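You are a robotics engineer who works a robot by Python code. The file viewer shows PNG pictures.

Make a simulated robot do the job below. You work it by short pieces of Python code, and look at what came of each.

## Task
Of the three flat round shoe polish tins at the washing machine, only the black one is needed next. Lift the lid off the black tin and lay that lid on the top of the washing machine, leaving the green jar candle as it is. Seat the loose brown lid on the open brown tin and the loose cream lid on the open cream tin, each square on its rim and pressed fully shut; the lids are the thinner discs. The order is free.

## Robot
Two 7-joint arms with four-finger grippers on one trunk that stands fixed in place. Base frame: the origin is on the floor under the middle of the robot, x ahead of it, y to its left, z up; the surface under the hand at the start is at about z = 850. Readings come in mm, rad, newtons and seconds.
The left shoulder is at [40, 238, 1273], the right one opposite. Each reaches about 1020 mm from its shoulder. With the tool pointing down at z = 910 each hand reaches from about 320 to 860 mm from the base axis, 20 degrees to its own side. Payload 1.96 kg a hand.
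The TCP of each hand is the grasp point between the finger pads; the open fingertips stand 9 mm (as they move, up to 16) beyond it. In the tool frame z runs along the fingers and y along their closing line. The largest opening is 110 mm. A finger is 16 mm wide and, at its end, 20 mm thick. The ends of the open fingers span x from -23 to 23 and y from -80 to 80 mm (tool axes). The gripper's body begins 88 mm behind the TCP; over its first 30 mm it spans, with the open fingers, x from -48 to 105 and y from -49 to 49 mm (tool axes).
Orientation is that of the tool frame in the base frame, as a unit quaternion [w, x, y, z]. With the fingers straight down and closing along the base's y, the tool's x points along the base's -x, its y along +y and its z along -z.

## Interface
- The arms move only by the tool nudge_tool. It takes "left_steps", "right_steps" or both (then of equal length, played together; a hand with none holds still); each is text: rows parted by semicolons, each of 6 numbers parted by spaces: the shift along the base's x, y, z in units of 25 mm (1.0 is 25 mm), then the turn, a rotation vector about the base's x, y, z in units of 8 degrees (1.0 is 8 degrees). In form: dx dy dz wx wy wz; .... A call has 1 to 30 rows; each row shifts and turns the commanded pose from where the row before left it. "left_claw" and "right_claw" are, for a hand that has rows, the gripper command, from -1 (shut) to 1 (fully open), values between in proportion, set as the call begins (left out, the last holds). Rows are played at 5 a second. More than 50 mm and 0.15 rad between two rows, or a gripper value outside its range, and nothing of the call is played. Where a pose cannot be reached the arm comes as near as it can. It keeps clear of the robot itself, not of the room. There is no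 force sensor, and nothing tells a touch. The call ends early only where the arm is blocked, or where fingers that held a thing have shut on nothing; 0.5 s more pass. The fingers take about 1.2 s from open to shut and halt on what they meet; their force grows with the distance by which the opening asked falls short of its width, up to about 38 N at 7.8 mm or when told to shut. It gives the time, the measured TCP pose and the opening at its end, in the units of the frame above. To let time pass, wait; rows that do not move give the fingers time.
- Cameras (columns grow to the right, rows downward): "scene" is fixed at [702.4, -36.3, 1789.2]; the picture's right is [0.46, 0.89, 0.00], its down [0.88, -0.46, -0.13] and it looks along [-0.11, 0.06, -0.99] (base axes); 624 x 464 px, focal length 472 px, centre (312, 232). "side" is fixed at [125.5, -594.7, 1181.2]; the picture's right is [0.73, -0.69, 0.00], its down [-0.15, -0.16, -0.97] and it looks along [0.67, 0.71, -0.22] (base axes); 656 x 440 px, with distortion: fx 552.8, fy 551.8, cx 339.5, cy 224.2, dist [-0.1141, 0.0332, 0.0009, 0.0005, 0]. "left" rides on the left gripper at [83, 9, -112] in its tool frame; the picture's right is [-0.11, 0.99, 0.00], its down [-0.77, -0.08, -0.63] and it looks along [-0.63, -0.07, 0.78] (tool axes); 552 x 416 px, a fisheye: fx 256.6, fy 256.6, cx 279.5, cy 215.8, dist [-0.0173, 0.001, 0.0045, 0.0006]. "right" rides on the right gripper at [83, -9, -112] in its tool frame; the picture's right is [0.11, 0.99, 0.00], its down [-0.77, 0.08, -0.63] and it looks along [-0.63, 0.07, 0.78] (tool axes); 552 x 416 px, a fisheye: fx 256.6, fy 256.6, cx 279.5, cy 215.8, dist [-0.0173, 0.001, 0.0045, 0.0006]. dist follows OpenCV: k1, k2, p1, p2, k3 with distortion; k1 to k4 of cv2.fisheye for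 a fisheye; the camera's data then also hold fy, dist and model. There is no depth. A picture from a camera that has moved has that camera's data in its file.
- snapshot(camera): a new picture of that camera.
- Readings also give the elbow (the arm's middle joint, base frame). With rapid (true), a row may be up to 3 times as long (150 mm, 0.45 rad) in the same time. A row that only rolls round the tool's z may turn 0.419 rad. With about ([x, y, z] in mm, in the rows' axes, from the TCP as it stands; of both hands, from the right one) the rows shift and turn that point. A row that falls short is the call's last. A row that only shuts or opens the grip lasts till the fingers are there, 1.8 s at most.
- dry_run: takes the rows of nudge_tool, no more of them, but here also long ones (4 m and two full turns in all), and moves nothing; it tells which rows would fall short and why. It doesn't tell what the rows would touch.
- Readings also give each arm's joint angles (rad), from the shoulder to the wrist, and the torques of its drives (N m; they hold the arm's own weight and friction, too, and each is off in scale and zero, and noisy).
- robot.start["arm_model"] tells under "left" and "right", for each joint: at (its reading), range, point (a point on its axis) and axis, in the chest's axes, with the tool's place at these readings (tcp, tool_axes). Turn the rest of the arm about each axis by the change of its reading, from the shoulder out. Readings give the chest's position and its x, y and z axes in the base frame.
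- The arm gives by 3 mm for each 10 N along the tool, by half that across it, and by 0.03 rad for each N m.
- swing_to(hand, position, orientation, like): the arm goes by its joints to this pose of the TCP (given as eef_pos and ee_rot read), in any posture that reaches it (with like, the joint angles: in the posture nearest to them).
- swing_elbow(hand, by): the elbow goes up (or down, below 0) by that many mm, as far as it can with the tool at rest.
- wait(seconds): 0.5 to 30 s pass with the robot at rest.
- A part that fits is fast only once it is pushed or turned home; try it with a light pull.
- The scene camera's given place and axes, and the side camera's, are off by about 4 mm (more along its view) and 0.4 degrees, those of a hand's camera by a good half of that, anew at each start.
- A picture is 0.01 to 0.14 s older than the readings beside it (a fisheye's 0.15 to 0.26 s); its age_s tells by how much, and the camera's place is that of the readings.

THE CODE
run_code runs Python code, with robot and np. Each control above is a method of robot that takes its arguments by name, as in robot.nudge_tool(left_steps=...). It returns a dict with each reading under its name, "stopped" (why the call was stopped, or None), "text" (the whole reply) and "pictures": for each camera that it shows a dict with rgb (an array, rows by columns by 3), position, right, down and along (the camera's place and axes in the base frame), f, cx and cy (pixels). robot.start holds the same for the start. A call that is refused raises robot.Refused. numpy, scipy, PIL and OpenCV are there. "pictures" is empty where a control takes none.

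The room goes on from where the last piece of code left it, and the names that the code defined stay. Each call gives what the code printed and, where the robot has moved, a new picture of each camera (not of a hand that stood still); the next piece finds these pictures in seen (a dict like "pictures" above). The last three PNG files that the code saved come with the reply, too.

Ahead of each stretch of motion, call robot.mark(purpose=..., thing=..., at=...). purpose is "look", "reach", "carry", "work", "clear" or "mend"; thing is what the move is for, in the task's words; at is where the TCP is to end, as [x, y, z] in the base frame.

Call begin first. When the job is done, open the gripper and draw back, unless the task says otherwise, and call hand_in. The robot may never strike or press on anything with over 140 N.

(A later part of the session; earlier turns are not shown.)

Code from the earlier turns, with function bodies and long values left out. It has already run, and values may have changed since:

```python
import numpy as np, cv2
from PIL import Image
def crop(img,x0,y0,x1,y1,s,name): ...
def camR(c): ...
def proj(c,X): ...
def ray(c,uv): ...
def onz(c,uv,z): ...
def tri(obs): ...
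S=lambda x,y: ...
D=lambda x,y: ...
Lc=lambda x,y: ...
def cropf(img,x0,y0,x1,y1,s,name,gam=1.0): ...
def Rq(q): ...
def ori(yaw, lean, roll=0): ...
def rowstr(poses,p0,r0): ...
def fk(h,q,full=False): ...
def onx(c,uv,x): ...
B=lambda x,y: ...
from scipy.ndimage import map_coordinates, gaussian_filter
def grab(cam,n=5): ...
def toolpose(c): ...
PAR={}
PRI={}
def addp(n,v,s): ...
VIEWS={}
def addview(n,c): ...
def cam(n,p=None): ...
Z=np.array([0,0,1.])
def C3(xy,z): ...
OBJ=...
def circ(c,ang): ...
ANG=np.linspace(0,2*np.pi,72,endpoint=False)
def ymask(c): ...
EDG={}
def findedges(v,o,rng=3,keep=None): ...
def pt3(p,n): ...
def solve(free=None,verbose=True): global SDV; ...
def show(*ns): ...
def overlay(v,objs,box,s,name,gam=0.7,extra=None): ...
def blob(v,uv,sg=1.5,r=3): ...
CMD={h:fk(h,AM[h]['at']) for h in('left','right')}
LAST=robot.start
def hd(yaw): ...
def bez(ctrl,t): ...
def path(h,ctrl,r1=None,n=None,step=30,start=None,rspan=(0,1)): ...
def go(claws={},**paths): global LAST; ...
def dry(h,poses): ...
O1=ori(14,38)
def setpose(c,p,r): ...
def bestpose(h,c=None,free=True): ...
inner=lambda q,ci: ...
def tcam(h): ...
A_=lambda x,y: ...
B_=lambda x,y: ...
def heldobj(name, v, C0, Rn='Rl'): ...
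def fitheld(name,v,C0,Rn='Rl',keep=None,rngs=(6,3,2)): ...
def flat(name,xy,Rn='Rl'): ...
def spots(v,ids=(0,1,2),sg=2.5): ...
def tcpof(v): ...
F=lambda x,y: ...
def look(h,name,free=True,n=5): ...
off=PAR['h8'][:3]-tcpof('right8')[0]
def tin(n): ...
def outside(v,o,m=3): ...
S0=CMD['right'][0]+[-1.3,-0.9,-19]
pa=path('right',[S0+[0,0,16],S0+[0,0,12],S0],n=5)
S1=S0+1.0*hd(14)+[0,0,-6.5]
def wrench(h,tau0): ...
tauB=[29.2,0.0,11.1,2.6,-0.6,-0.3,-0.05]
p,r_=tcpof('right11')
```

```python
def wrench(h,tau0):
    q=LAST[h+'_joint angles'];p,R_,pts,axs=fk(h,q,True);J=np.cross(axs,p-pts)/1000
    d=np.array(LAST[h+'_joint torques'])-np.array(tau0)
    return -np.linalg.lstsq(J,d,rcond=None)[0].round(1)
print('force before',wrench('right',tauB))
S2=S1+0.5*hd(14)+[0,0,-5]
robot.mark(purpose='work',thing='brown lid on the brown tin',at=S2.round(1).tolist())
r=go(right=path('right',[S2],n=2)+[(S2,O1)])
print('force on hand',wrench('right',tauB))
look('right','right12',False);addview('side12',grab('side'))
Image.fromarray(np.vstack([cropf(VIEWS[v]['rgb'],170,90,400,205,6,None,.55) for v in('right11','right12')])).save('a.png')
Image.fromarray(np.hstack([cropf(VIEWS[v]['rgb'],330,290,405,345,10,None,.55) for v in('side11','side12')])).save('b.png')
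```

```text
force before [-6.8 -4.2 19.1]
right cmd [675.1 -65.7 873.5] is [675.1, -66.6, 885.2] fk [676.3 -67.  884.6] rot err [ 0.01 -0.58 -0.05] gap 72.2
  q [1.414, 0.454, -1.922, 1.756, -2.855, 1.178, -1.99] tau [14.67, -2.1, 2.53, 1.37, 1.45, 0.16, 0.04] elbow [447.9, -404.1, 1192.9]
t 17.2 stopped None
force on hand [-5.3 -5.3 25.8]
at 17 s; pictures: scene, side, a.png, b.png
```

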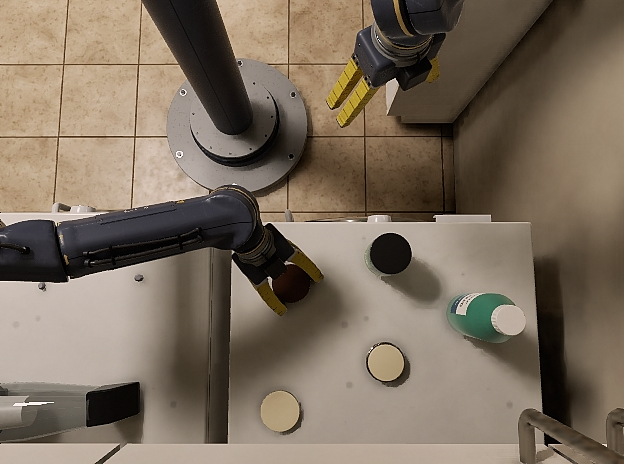

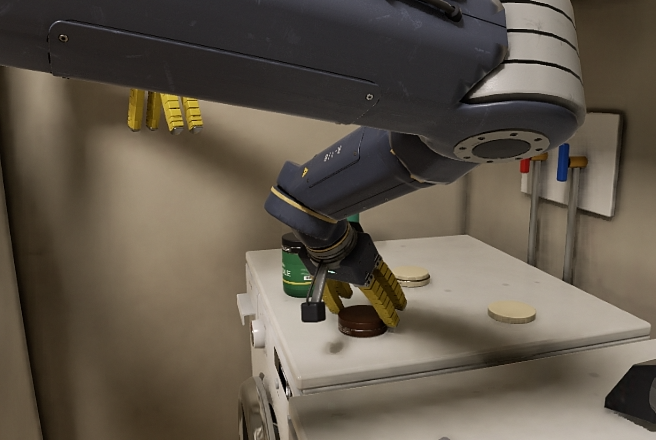

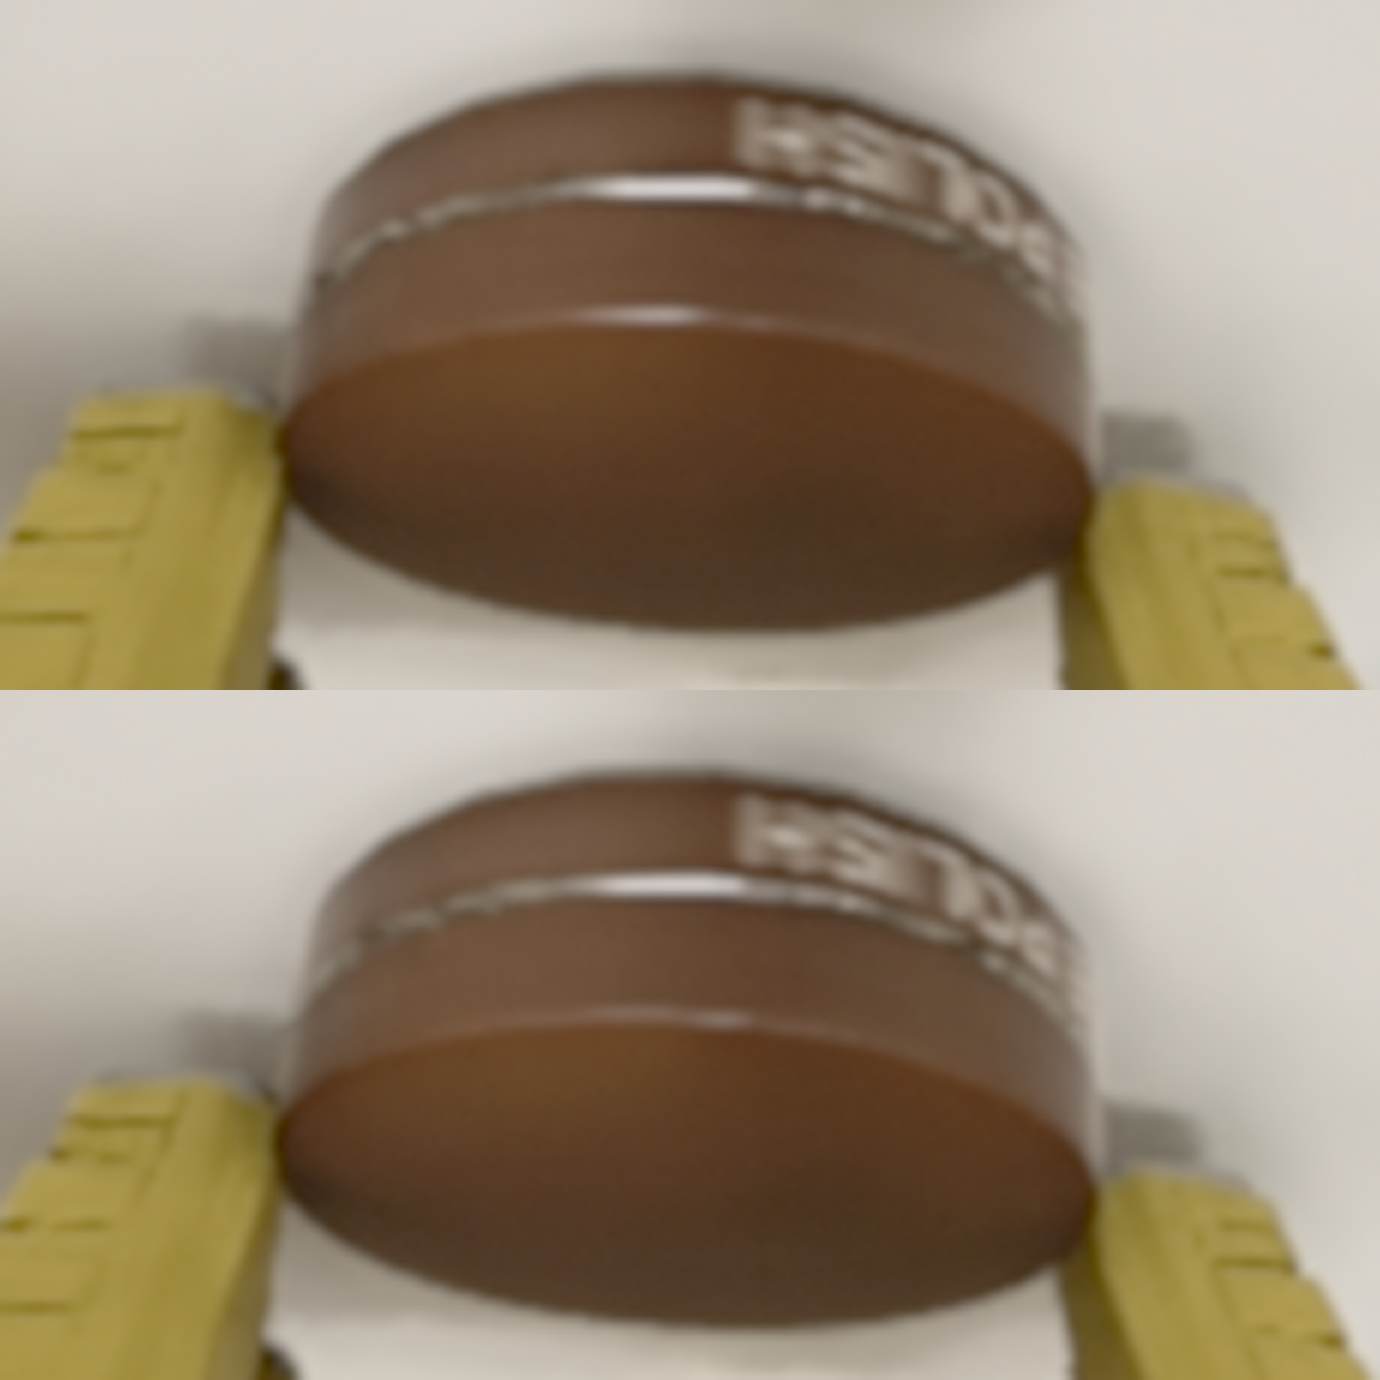

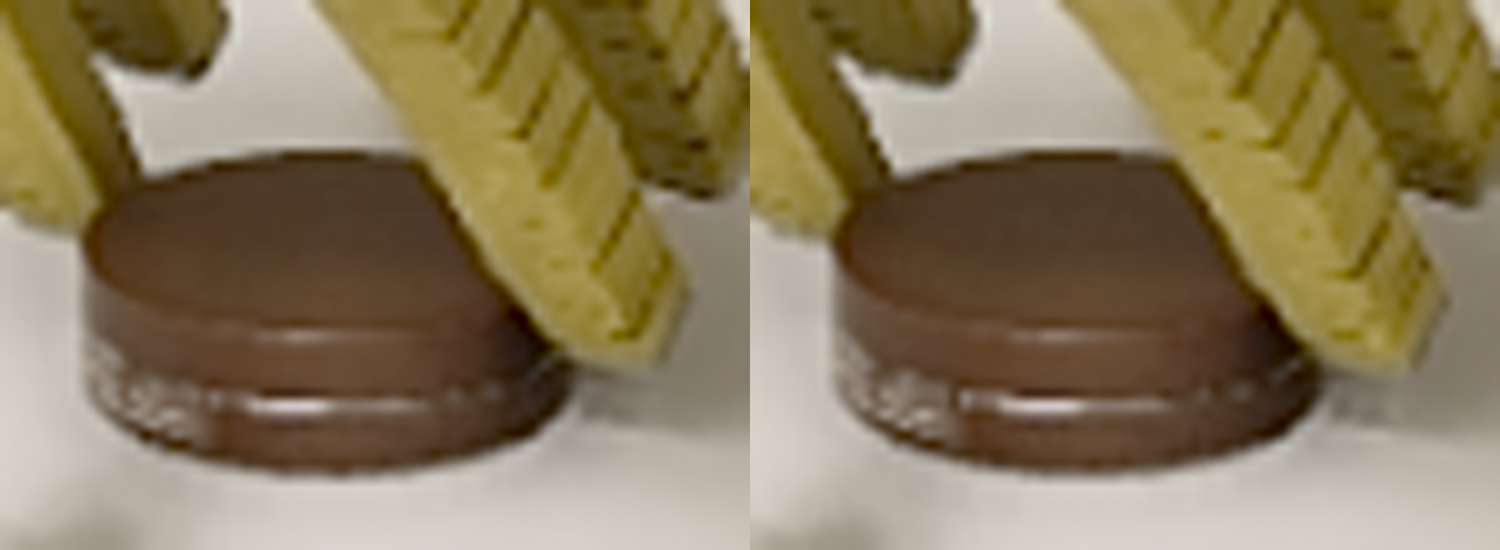

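```python
S3=np.array([674.4,-65.9,891.])
robot.mark(purpose='work',thing='brown lid on the brown tin',at=S3.tolist())
r=go(right=path('right',[S3],n=4))
print('force on hand',wrench('right',tauB))
look('right','right13');addview('side13',grab('side'))
Image.fromarray(np.vstack([cropf(VIEWS[v]['rgb'],170,90,400,205,6,None,.55) for v in('right12','right13')])).save('a.png')
Image.fromarray(np.hstack([cropf(VIEWS[v]['rgb'],330,290,405,345,10,None,.55) for v in('side12','side13')])).save('b.png')
```

```text
right cmd [674.4 -65.9 891. ] is [675.3, -67.1, 889.9] fk [674.7 -67.2 889.5] rot err [ 0.07 -0.21 -0.01] gap 71.5
  q [1.424, 0.457, -1.922, 1.766, -2.843, 1.183, -1.995] tau [29.99, -0.75, 11.39, 1.87, -0.6, -0.21, -0.06] elbow [446.0, -406.4, 1202.7]
t 18.3 stopped None
force on hand [-2.5 -1.4  0.7]
at 18 s; pictures: scene, right, side, a.png, b.png
```

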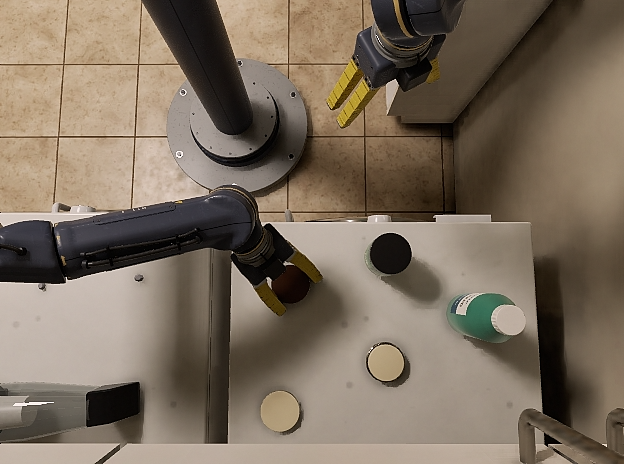

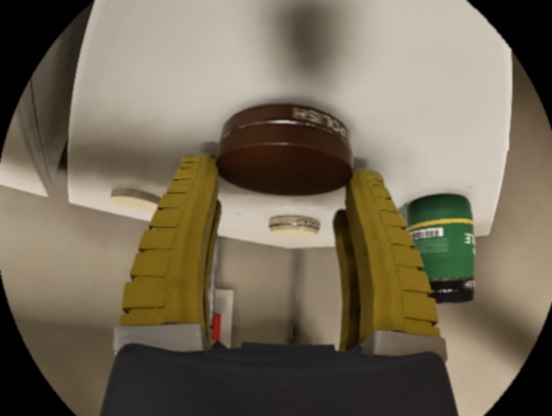

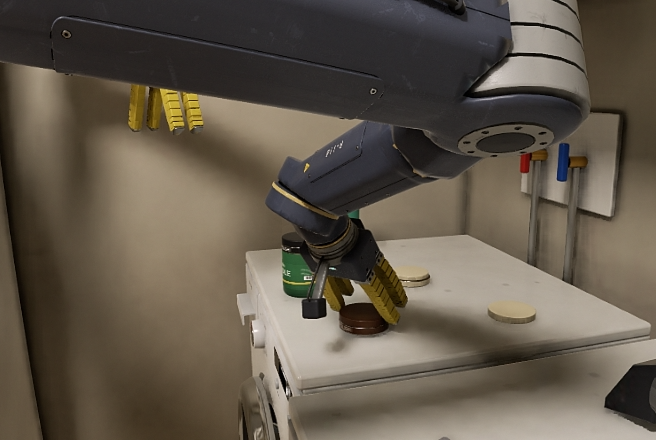

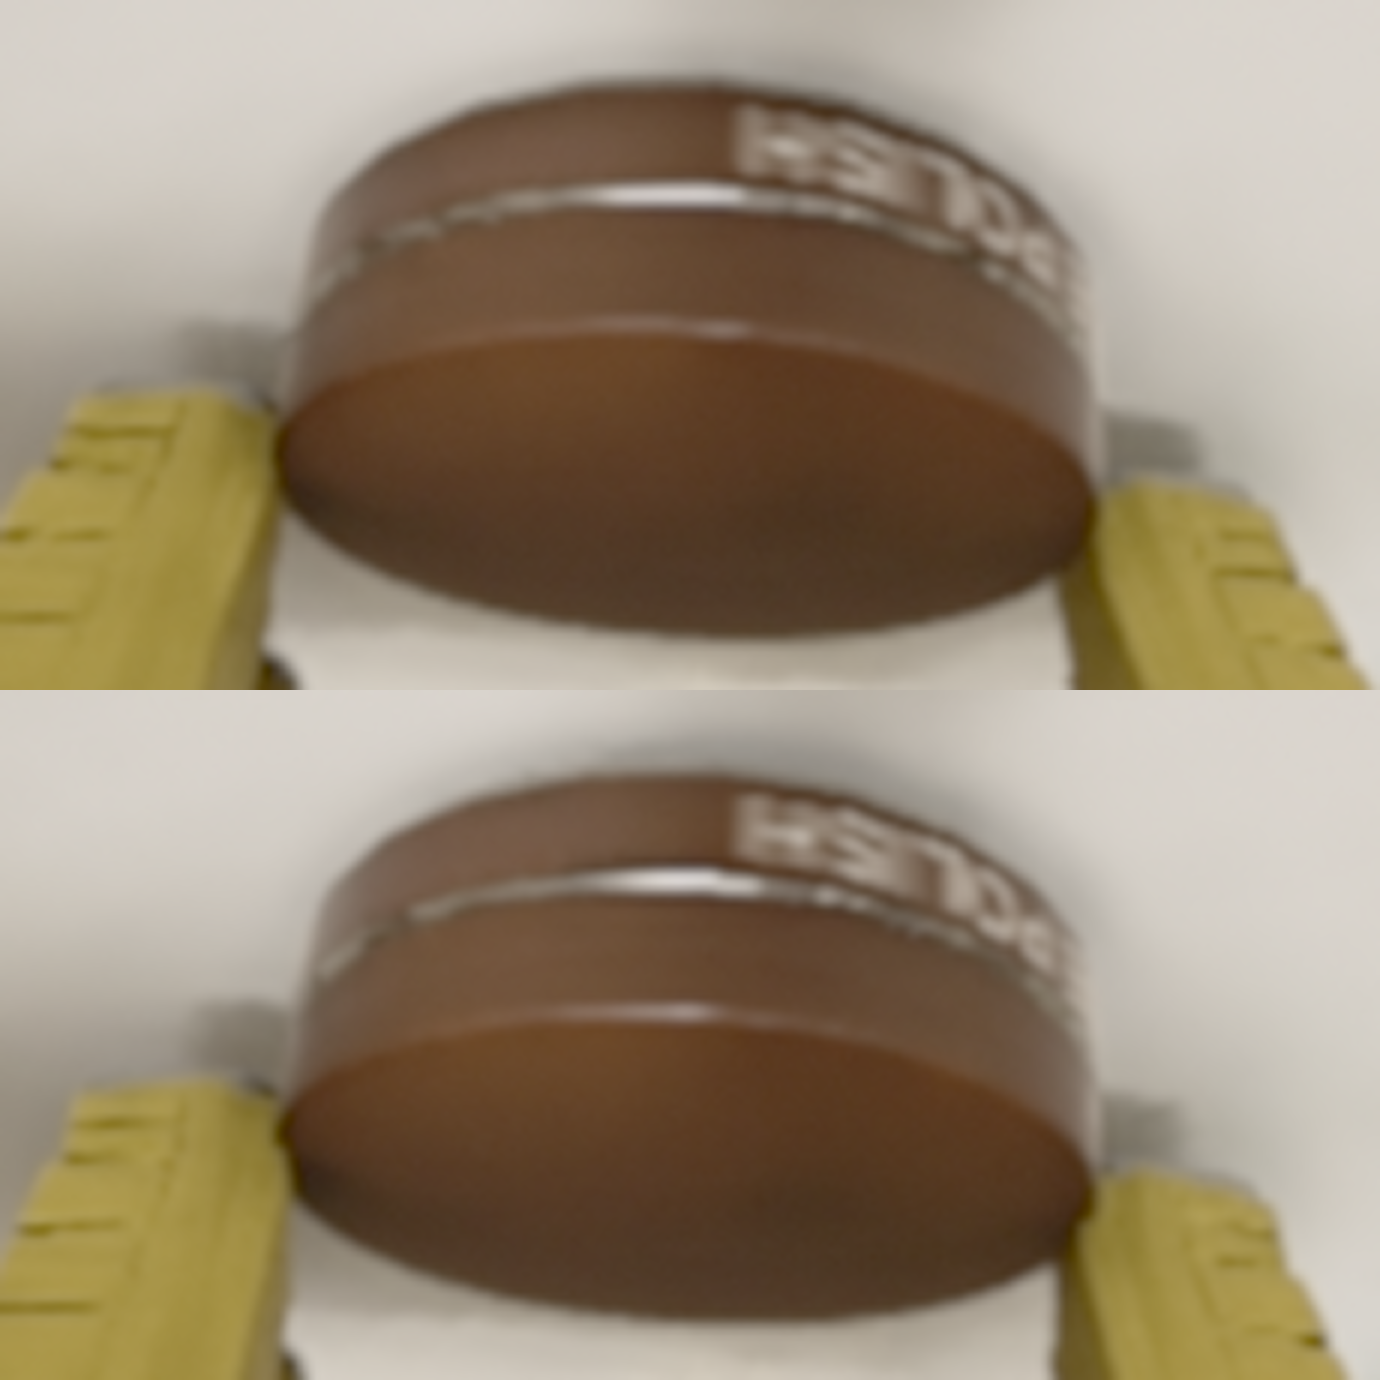

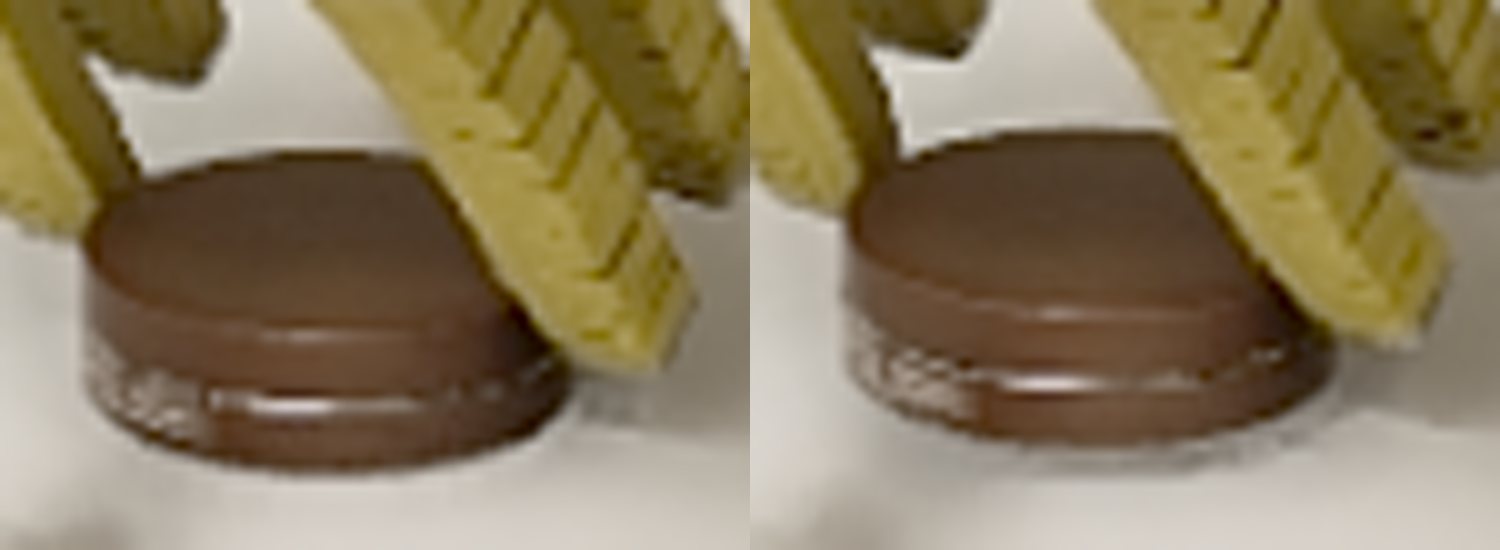

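```python
S4=np.array([674.2,-65.7,885.])
robot.mark(purpose='carry',thing='closed brown tin',at=S4.tolist())
r=go(right=path('right',[S4],n=3))
print(wrench('right',tauB))
G=C3(PAR['cl'],872)+11.5*hd(14);H=G-8*hd(14)+[0,0,24]
Up=S4+[4,-2,26]
robot.mark(purpose='clear',thing='closed brown tin',at=Up.tolist())
r=go({'right':86},right=[(S4,O1)])
pa=path('right',[S4+[0,0,62],S4+[60,-40,62],H+[-25,12,25],H],O1,n=11)
print(np.array([x[0] for x in pa]))
print(dry('right',pa+[(G,O1),(G+[0,0,35],O1),(C3(PAR['ct'],905)+11*hd(14),O1),(C3(PAR['ct'],873)+14*hd(14),O1)]))
```

```text
right cmd [674.2 -65.7 885. ] is [675.0, -66.8, 886.5] fk [674.1 -67.  885.2] rot err [ 0.21 -0.45  0.03] gap 71.5
  q [1.415, 0.456, -1.922, 1.763, -2.855, 1.182, -1.988] tau [25.9, -1.76, 9.65, 2.52, -0.09, -0.17, 0.03] elbow [443.8, -405.3, 1196.4]
t 19.1 stopped None
[-1.9 -3.1  6.3]
right cmd [674.2 -65.7 885. ] is [674.6, -66.7, 883.9] fk [675.1 -66.7 884.4] rot err [ 0.16 -0.35  0.14] gap 86.1
  q [1.414, 0.454, -1.923, 1.759, -2.857, 1.18, -1.988] tau [28.95, -0.21, 11.1, 2.3, -0.65, -0.24, 0.0] elbow [443.5, -404.4, 1197.1]
t 19.9 stopped None
[[ 674.45   -65.867  891.283]
 [ 678.397  -68.515  907.746]
 [ 693.846  -78.947  924.913]
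 [ 719.231  -96.171  932.924]
 [ 748.569 -116.099  933.682]
 [ 778.821 -136.587  930.056]
 [ 807.824 -156.07   923.741]
 [ 833.575 -173.088  915.881]
 [ 854.079 -186.205  907.45 ]
 [ 867.315 -194.104  899.752]
 [ 871.774 -196.444  896.   ]]
every row is in reach
at 20 s; pictures: scene, right, side
```

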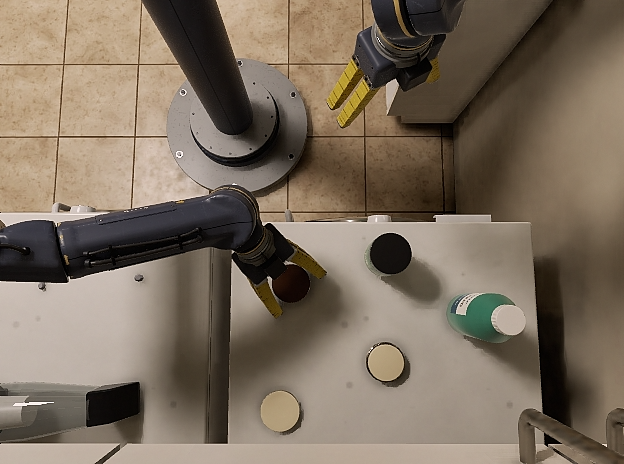

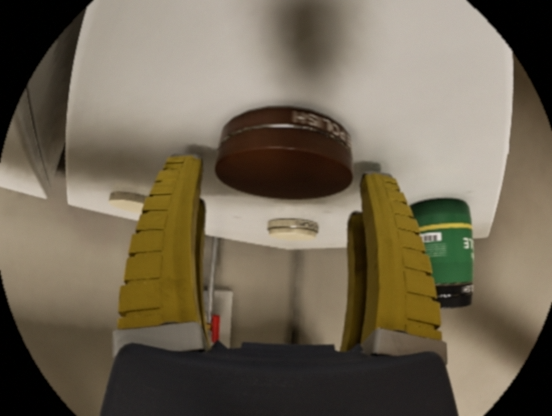

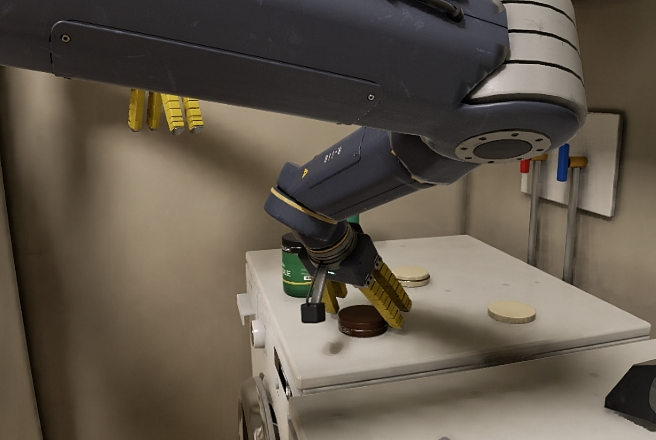

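```python
look('right','right14')
robot.mark(purpose='reach',thing='loose cream lid',at=G.round(1).tolist())
r=go(right=pa)
look('right','right15');addview('side15',grab('side'))
# the cream lid as the hand now sees it
flat('cl2',PAR['cl'],'Rcl')
for rg in(4,2):
    findedges('right15','cl',rg);solve(['v_right15'],False)
p,r_=tcpof('right15');print(p,PAR['cl'],PAR['z0'])
overlay('right15',['cl'],(140,80,440,230),5,'a.png')
Image.fromarray(np.hstack([cropf(VIEWS['right14']['rgb'],395,190,485,315,7,None,.5),cropf(VIEWS['right9']['rgb'],395,170,485,295,7,None,.5)])).save('b.png')
_=cropf(VIEWS['side15']['rgb'],270,220,400,345,9,'c.png',0.55)
```

```text
right cmd [ 871.8 -196.4  896. ] is [870.5, -198.7, 896.1] fk [ 870.1 -197.4  895.8] rot err [ 0.08 -0.32 -0.02] gap 86.1
  q [1.41, 0.415, -1.85, 1.011, -2.087, 0.7, -2.704] tau [34.55, -0.43, 9.69, -0.54, -0.18, -0.69, -0.05] elbow [452.5, -388.4, 1196.1]
t 22.5 stopped None
[ 871.184 -196.875  895.553] [ 868.378 -197.291] [848.944]
at 23 s; pictures: scene, right, side, a.png, b.png, c.png
```

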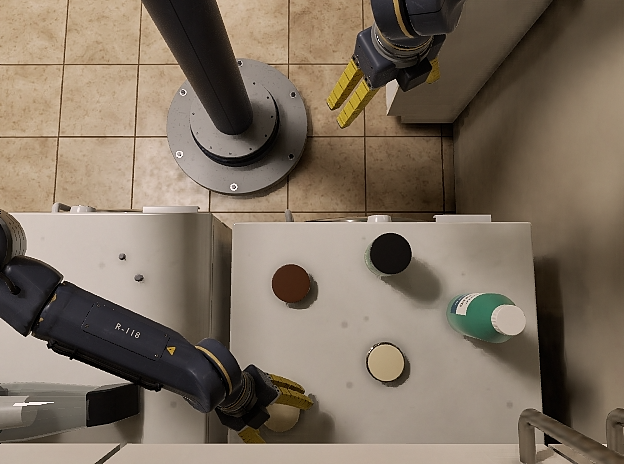

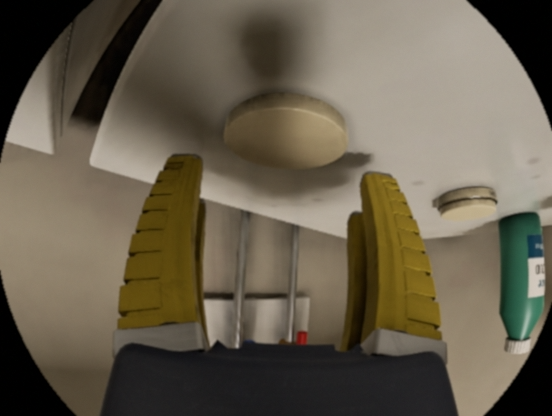

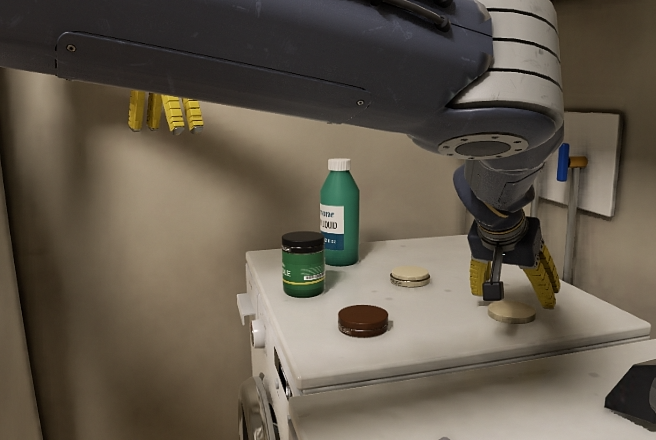

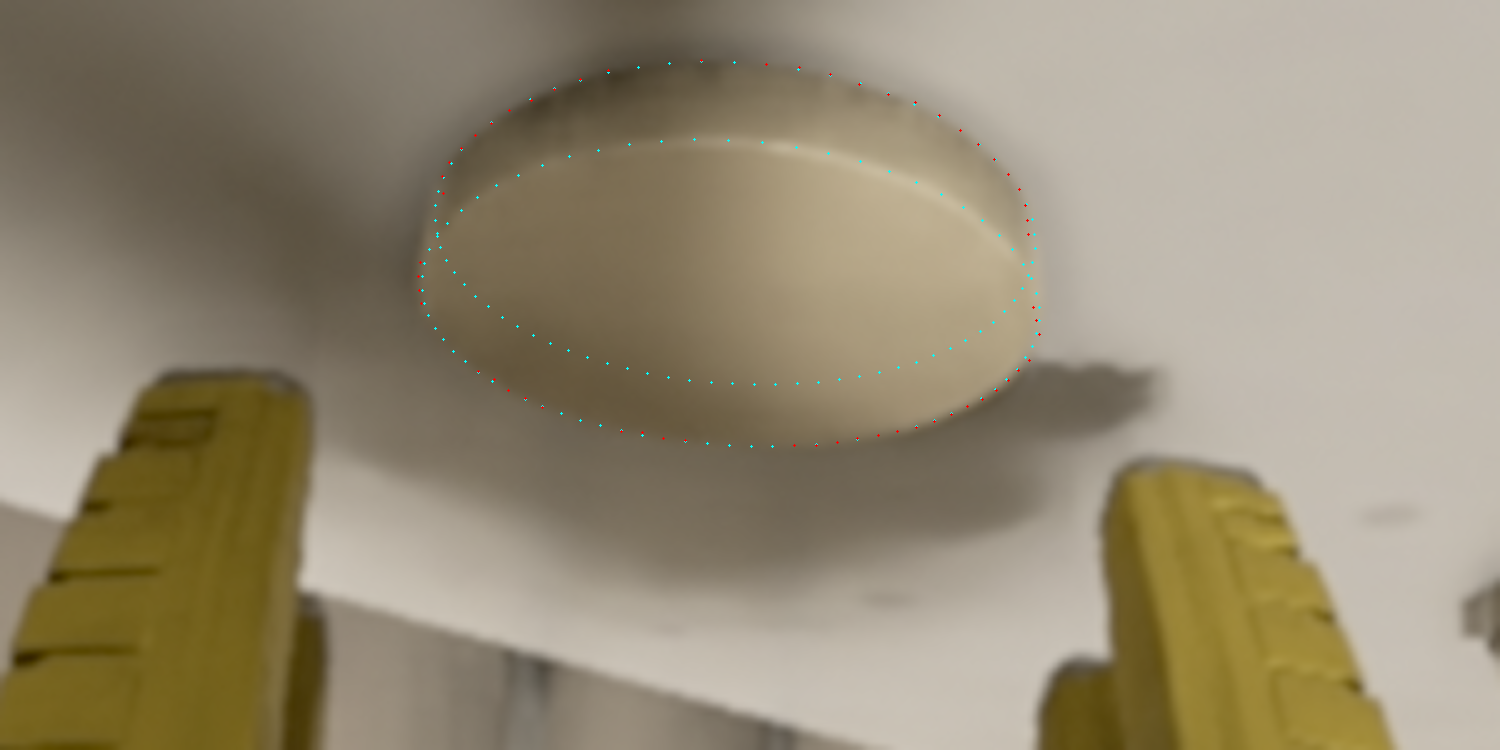

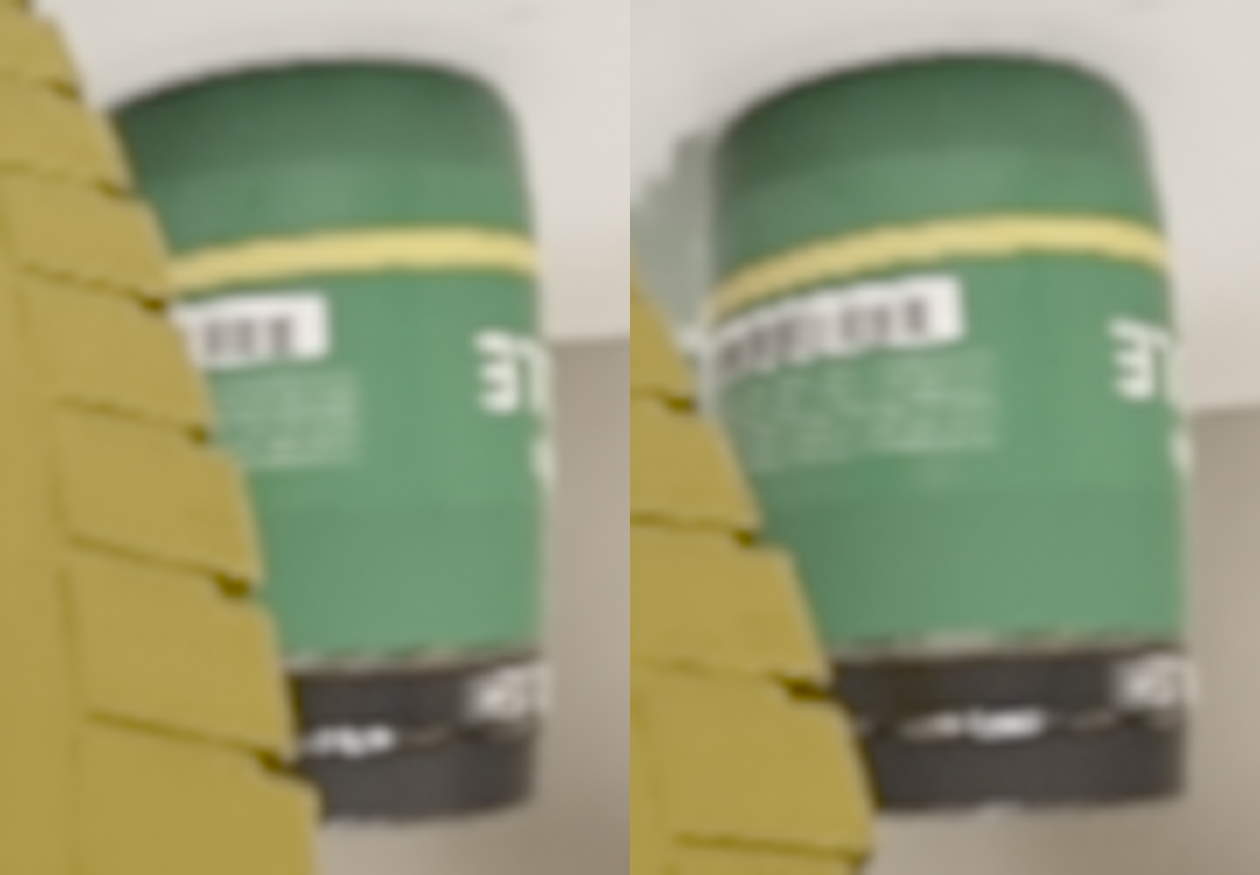

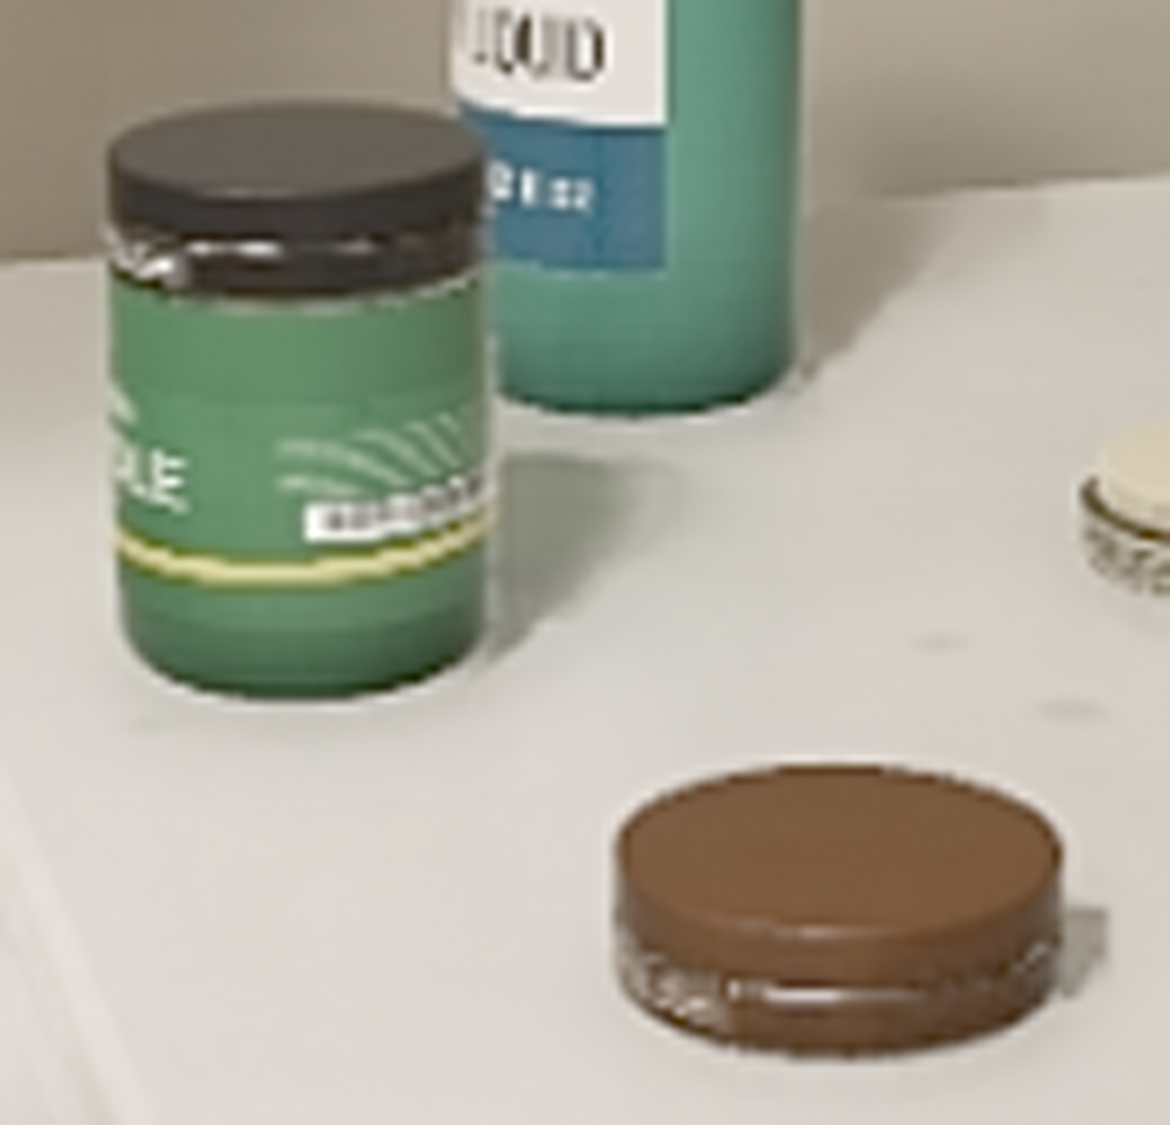

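```python
PAR.pop('cl2');OBJ.pop('cl2')
tauC=LAST['right_joint torques']
G=C3(PAR['cl'],871.3)+11.5*hd(14)+[.4,.3,0]
robot.mark(purpose='reach',thing='loose cream lid',at=G.round(1).tolist())
r=go({'right':82},right=path('right',[G+[0,0,9],G],n=4))
print(wrench('right',tauC))
look('right','right16')
for rg in(4,2):
    findedges('right16','cl',rg);findedges('right16','ct',2);solve(['v_right16'],False)
p,r_=tcpof('right16');e=r_.inv().apply(C3(PAR['cl'],PAR['z0']+PAR['Hl'])-p);print(p,e)
p6,r6=tcpof('right6');print('brown was',r6.inv().apply(C3(PAR['bl2'],PAR['z0']+PAR['Hl'])-p6))
if e[2]<5 and abs(e[1])<2.5:
    r=go({'right':0},right=[(G,O1),(G,O1)])
    print(wrench('right',tauC))
    look('right','right17')
    _=overlay('right17',['cl'],(140,110,440,250),5,'a.png')
```

```text
right cmd [ 879.9 -194.2  871.3] is [879.9, -195.5, 873.3] fk [ 880.5 -194.8  872. ] rot err [ 0.08 -0.32 -0.02] gap 82.6
  q [1.365, 0.365, -1.834, 0.897, -2.03, 0.665, -2.777] tau [33.64, -1.15, 8.47, -0.26, 0.0, -0.79, 0.0] elbow [451.5, -364.8, 1178.9]
t 23.6 stopped None
[-0.8 -0.7  1.8]
[ 880.349 -195.461  872.711] [18.012  1.102  3.4  ]
brown was [15.538 -0.448  4.267]
right cmd [ 879.9 -194.2  871.3] is [880.3, -195.7, 874.1] fk [ 881.  -195.7  873.8] rot err [ 0.13 -0.1   0.13] gap 71.9
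  q [1.367, 0.367, -1.833, 0.897, -2.023, 0.665, -2.786] tau [30.46, -0.5, 6.88, 0.58, 0.11, -0.11, -0.01] elbow [451.5, -364.8, 1178.9]
t 24.9 stopped None
[3.7 0.2 3.5]
at 25 s; pictures: scene, right, side, a.png
```

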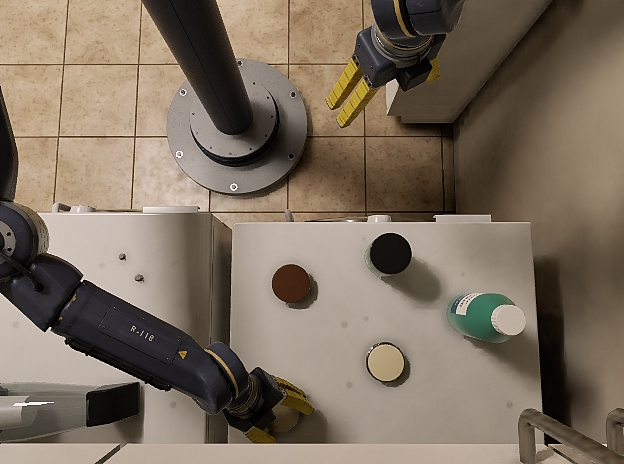

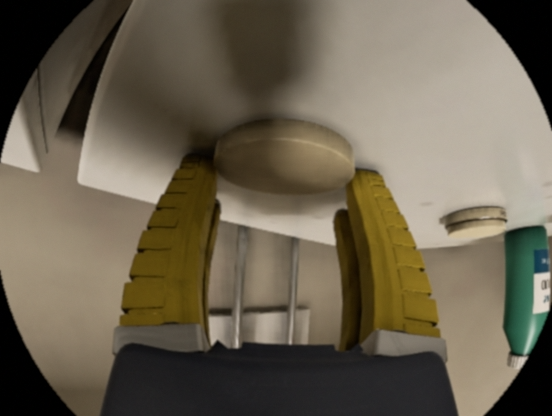

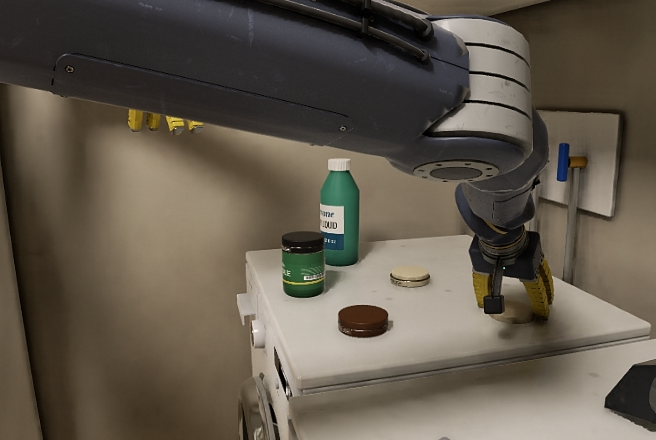

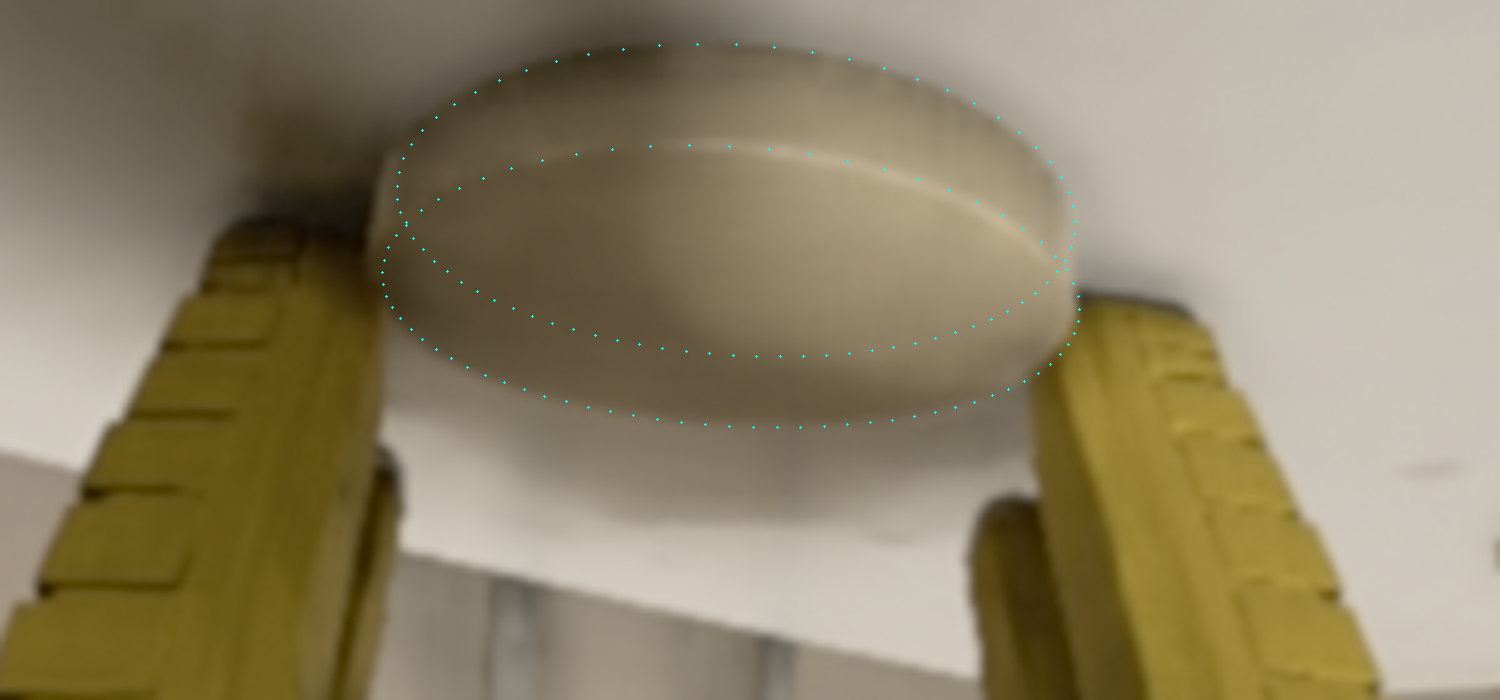

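```python
fitheld('h17','right17',C3(PAR['cl'],PAR['z0']),'Rcl',rngs=(4,2))
p,r_=tcpof('right17');eC=r_.inv().apply(PAR['h17'][:3]-p);print(eC)
off=O1.apply([24.0,0,13.3])
H=C3(PAR['ct'],PAR['z0']+PAR['Ht']+11)-off
pa=path('right',[G+[0,0,48],G+[3,60,45],H+[-3,-60,10],H],n=12)
print(np.array([x[0] for x in pa]))
d=dry('right',pa+[(H+[2,0.5,-31],O1)]);print(d)
if d.startswith('every'):
    robot.mark(purpose='carry',thing='loose cream lid',at=(H-[0,0,19]).round(1).tolist())
    r=go(right=pa)
    look('right','right18');addview('side18',grab('side'));addview('scene18',grab('scene'))
    p,r_=tcpof('right18');heldobj('h18','right18',p+off,'Rcl')
    _=overlay('right18',['h18','ct'],(140,60,440,220),5,'a.png')
```

```text
h17 [ 867.83 -198.62  849.24    0.      0.  ] +- [0.61 0.27 0.34 0.01 0.  ]
tilt deg [0.18 0.14]
[24.789 -0.557 10.554]
[[ 879.948 -193.975  876.011]
 [ 880.137 -190.288  888.432]
 [ 880.882 -176.178  901.76 ]
 [ 882.152 -152.831  909.439]
 [ 883.696 -125.058  912.752]
 [ 885.363  -95.425  913.562]
 [ 887.038  -65.785  912.905]
 [ 888.61   -37.84   911.372]
 [ 889.971  -13.261  909.351]
 [ 891.026    6.298  907.199]
 [ 891.697   19.201  905.41 ]
 [ 891.932   23.853  904.666]]
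every row is in reach
right cmd [891.9  23.9 904.7] is [892.3, 23.2, 903.0] fk [892.   24.8 903.6] rot err [ 0.06 -0.1  -0.01] gap 71.7
  q [1.379, -0.07, -1.847, 0.548, -2.026, 0.787, -2.744] tau [37.04, -2.4, 6.36, -1.17, -0.09, -0.68, -0.06] elbow [469.7, -176.7, 1179.9]
t 27.8 stopped None
at 28 s; pictures: scene, right, side, a.png
```

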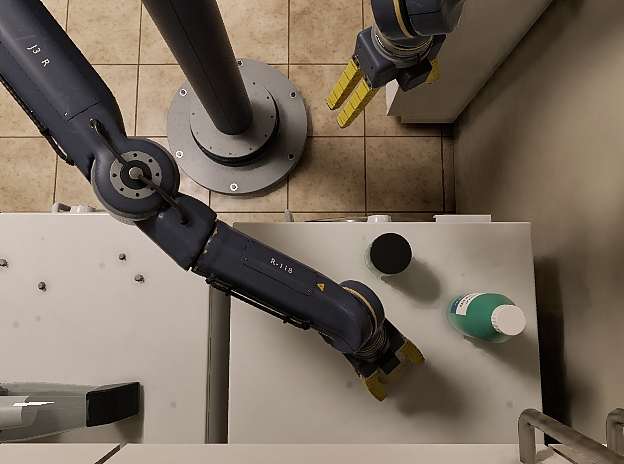

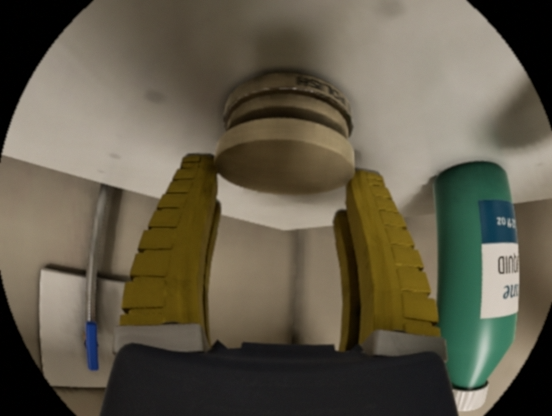

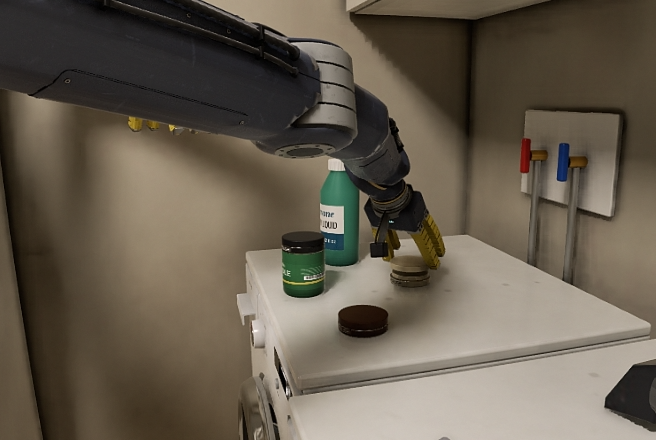

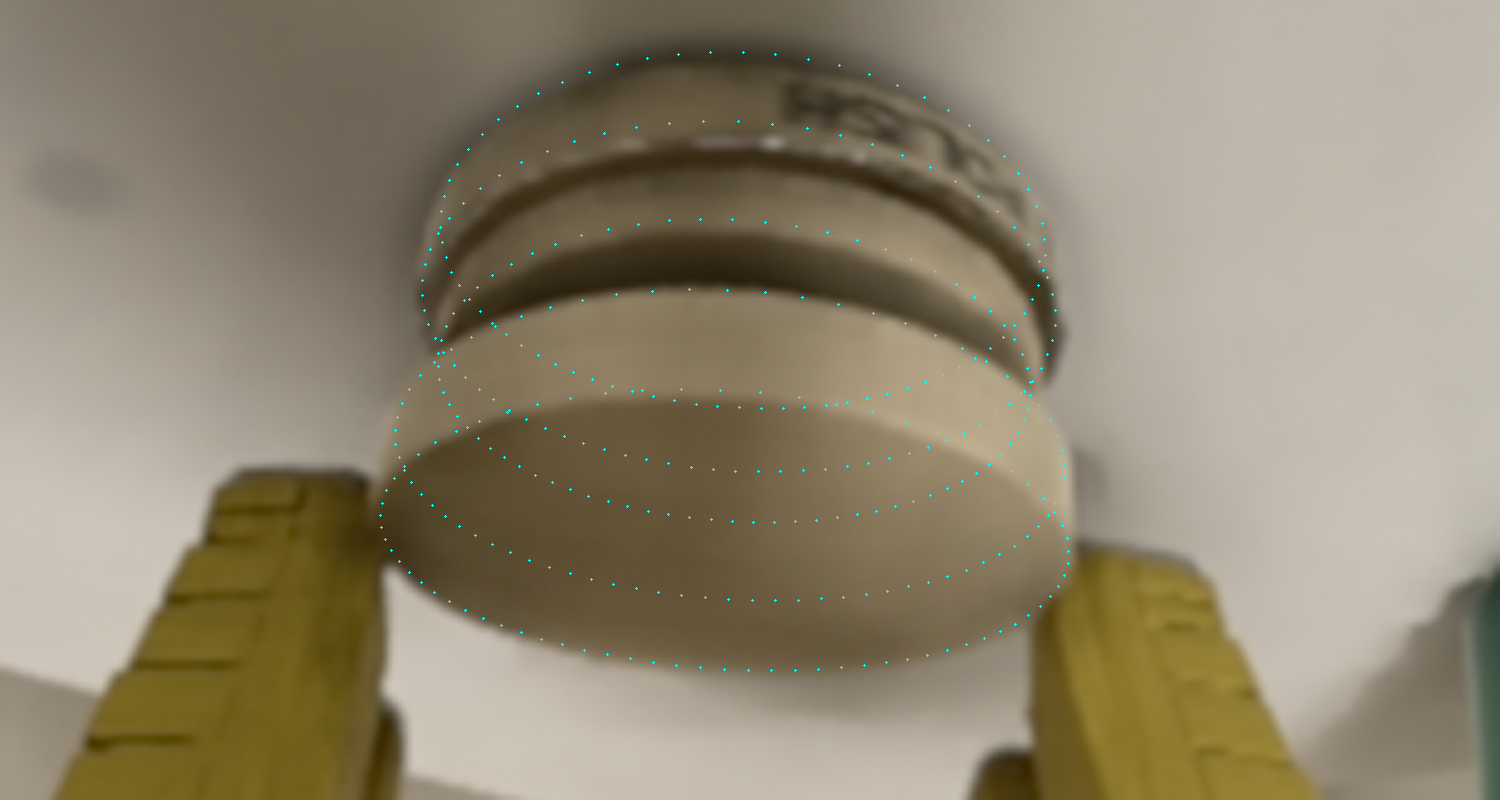

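```python
def arcedges(v,o,ci,a0,a1,rng=3,append=True):
    c=cam(v);k=OBJ[o](PAR)[ci];img=c['rgb'];s=np.arange(-rng-1,rng+1.01,0.1);out=[]
    for a in np.radians(np.arange(a0,a1+1,5)):
        q3=proj(c,circ(k,np.array([a-.03,a,a+.03])));q=q3[1];t=q3[2]-q3[0];n=np.array([t[1],-t[0]]);n/=np.linalg.norm(n)
        xy=q+np.outer(s,n)-0.5
        pr=np.stack([map_coordinates(img[...,j],[xy[:,1],xy[:,0]],order=1) for j in range(3)],1)
        g=np.linalg.norm(np.gradient(gaussian_filter(pr,(5,0)),axis=0),axis=1)*10;j=10+np.argmax(g[10:-10])
        if j in(10,len(s)-11) or g[j]<3: continue
        out.append((ci,a,*(q+s[j]*n),*n))
    out=np.array(out).reshape(-1,6)
    EDG[(v,o)]=np.vstack([EDG[(v,o)],out]) if append and (v,o) in EDG else out
spots('right18',(2,),4)
for rg in(3,2):
    findedges('right18','h18',rg);arcedges('right18','h18',1,135,250,2);solve(['h18'],False)
    findedges('right18','ct',rg,outside('right18','h18'));arcedges('right18','ct',2,140,245,rg+1);solve(['ct','v_right18'],False)
show('h18','ct');print(tcpof('right18')[0])
overlay('right18',['h18','ct'],(140,60,440,220),5,'a.png')
Image.fromarray(np.hstack([overlay('side18',['h18','ct'],(380,245,440,295),12,None,.55),cropf(VIEWS['side18']['rgb'],380,245,440,295,12,None,.55)])).save('b.png')
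_=overlay('scene18',['h18'],(355,335,425,405),12,'c.png',.55)
```

```text
right18 2 [-0.8  0.3] 9.1; 
h18 [878.4   20.15 880.64   0.01   0.  ] +- [0.]
ct [882.3   21.34] +- [0.17 0.15]
[891.74   24.168 903.748]
at 28 s; pictures: a.png, b.png, c.png
```

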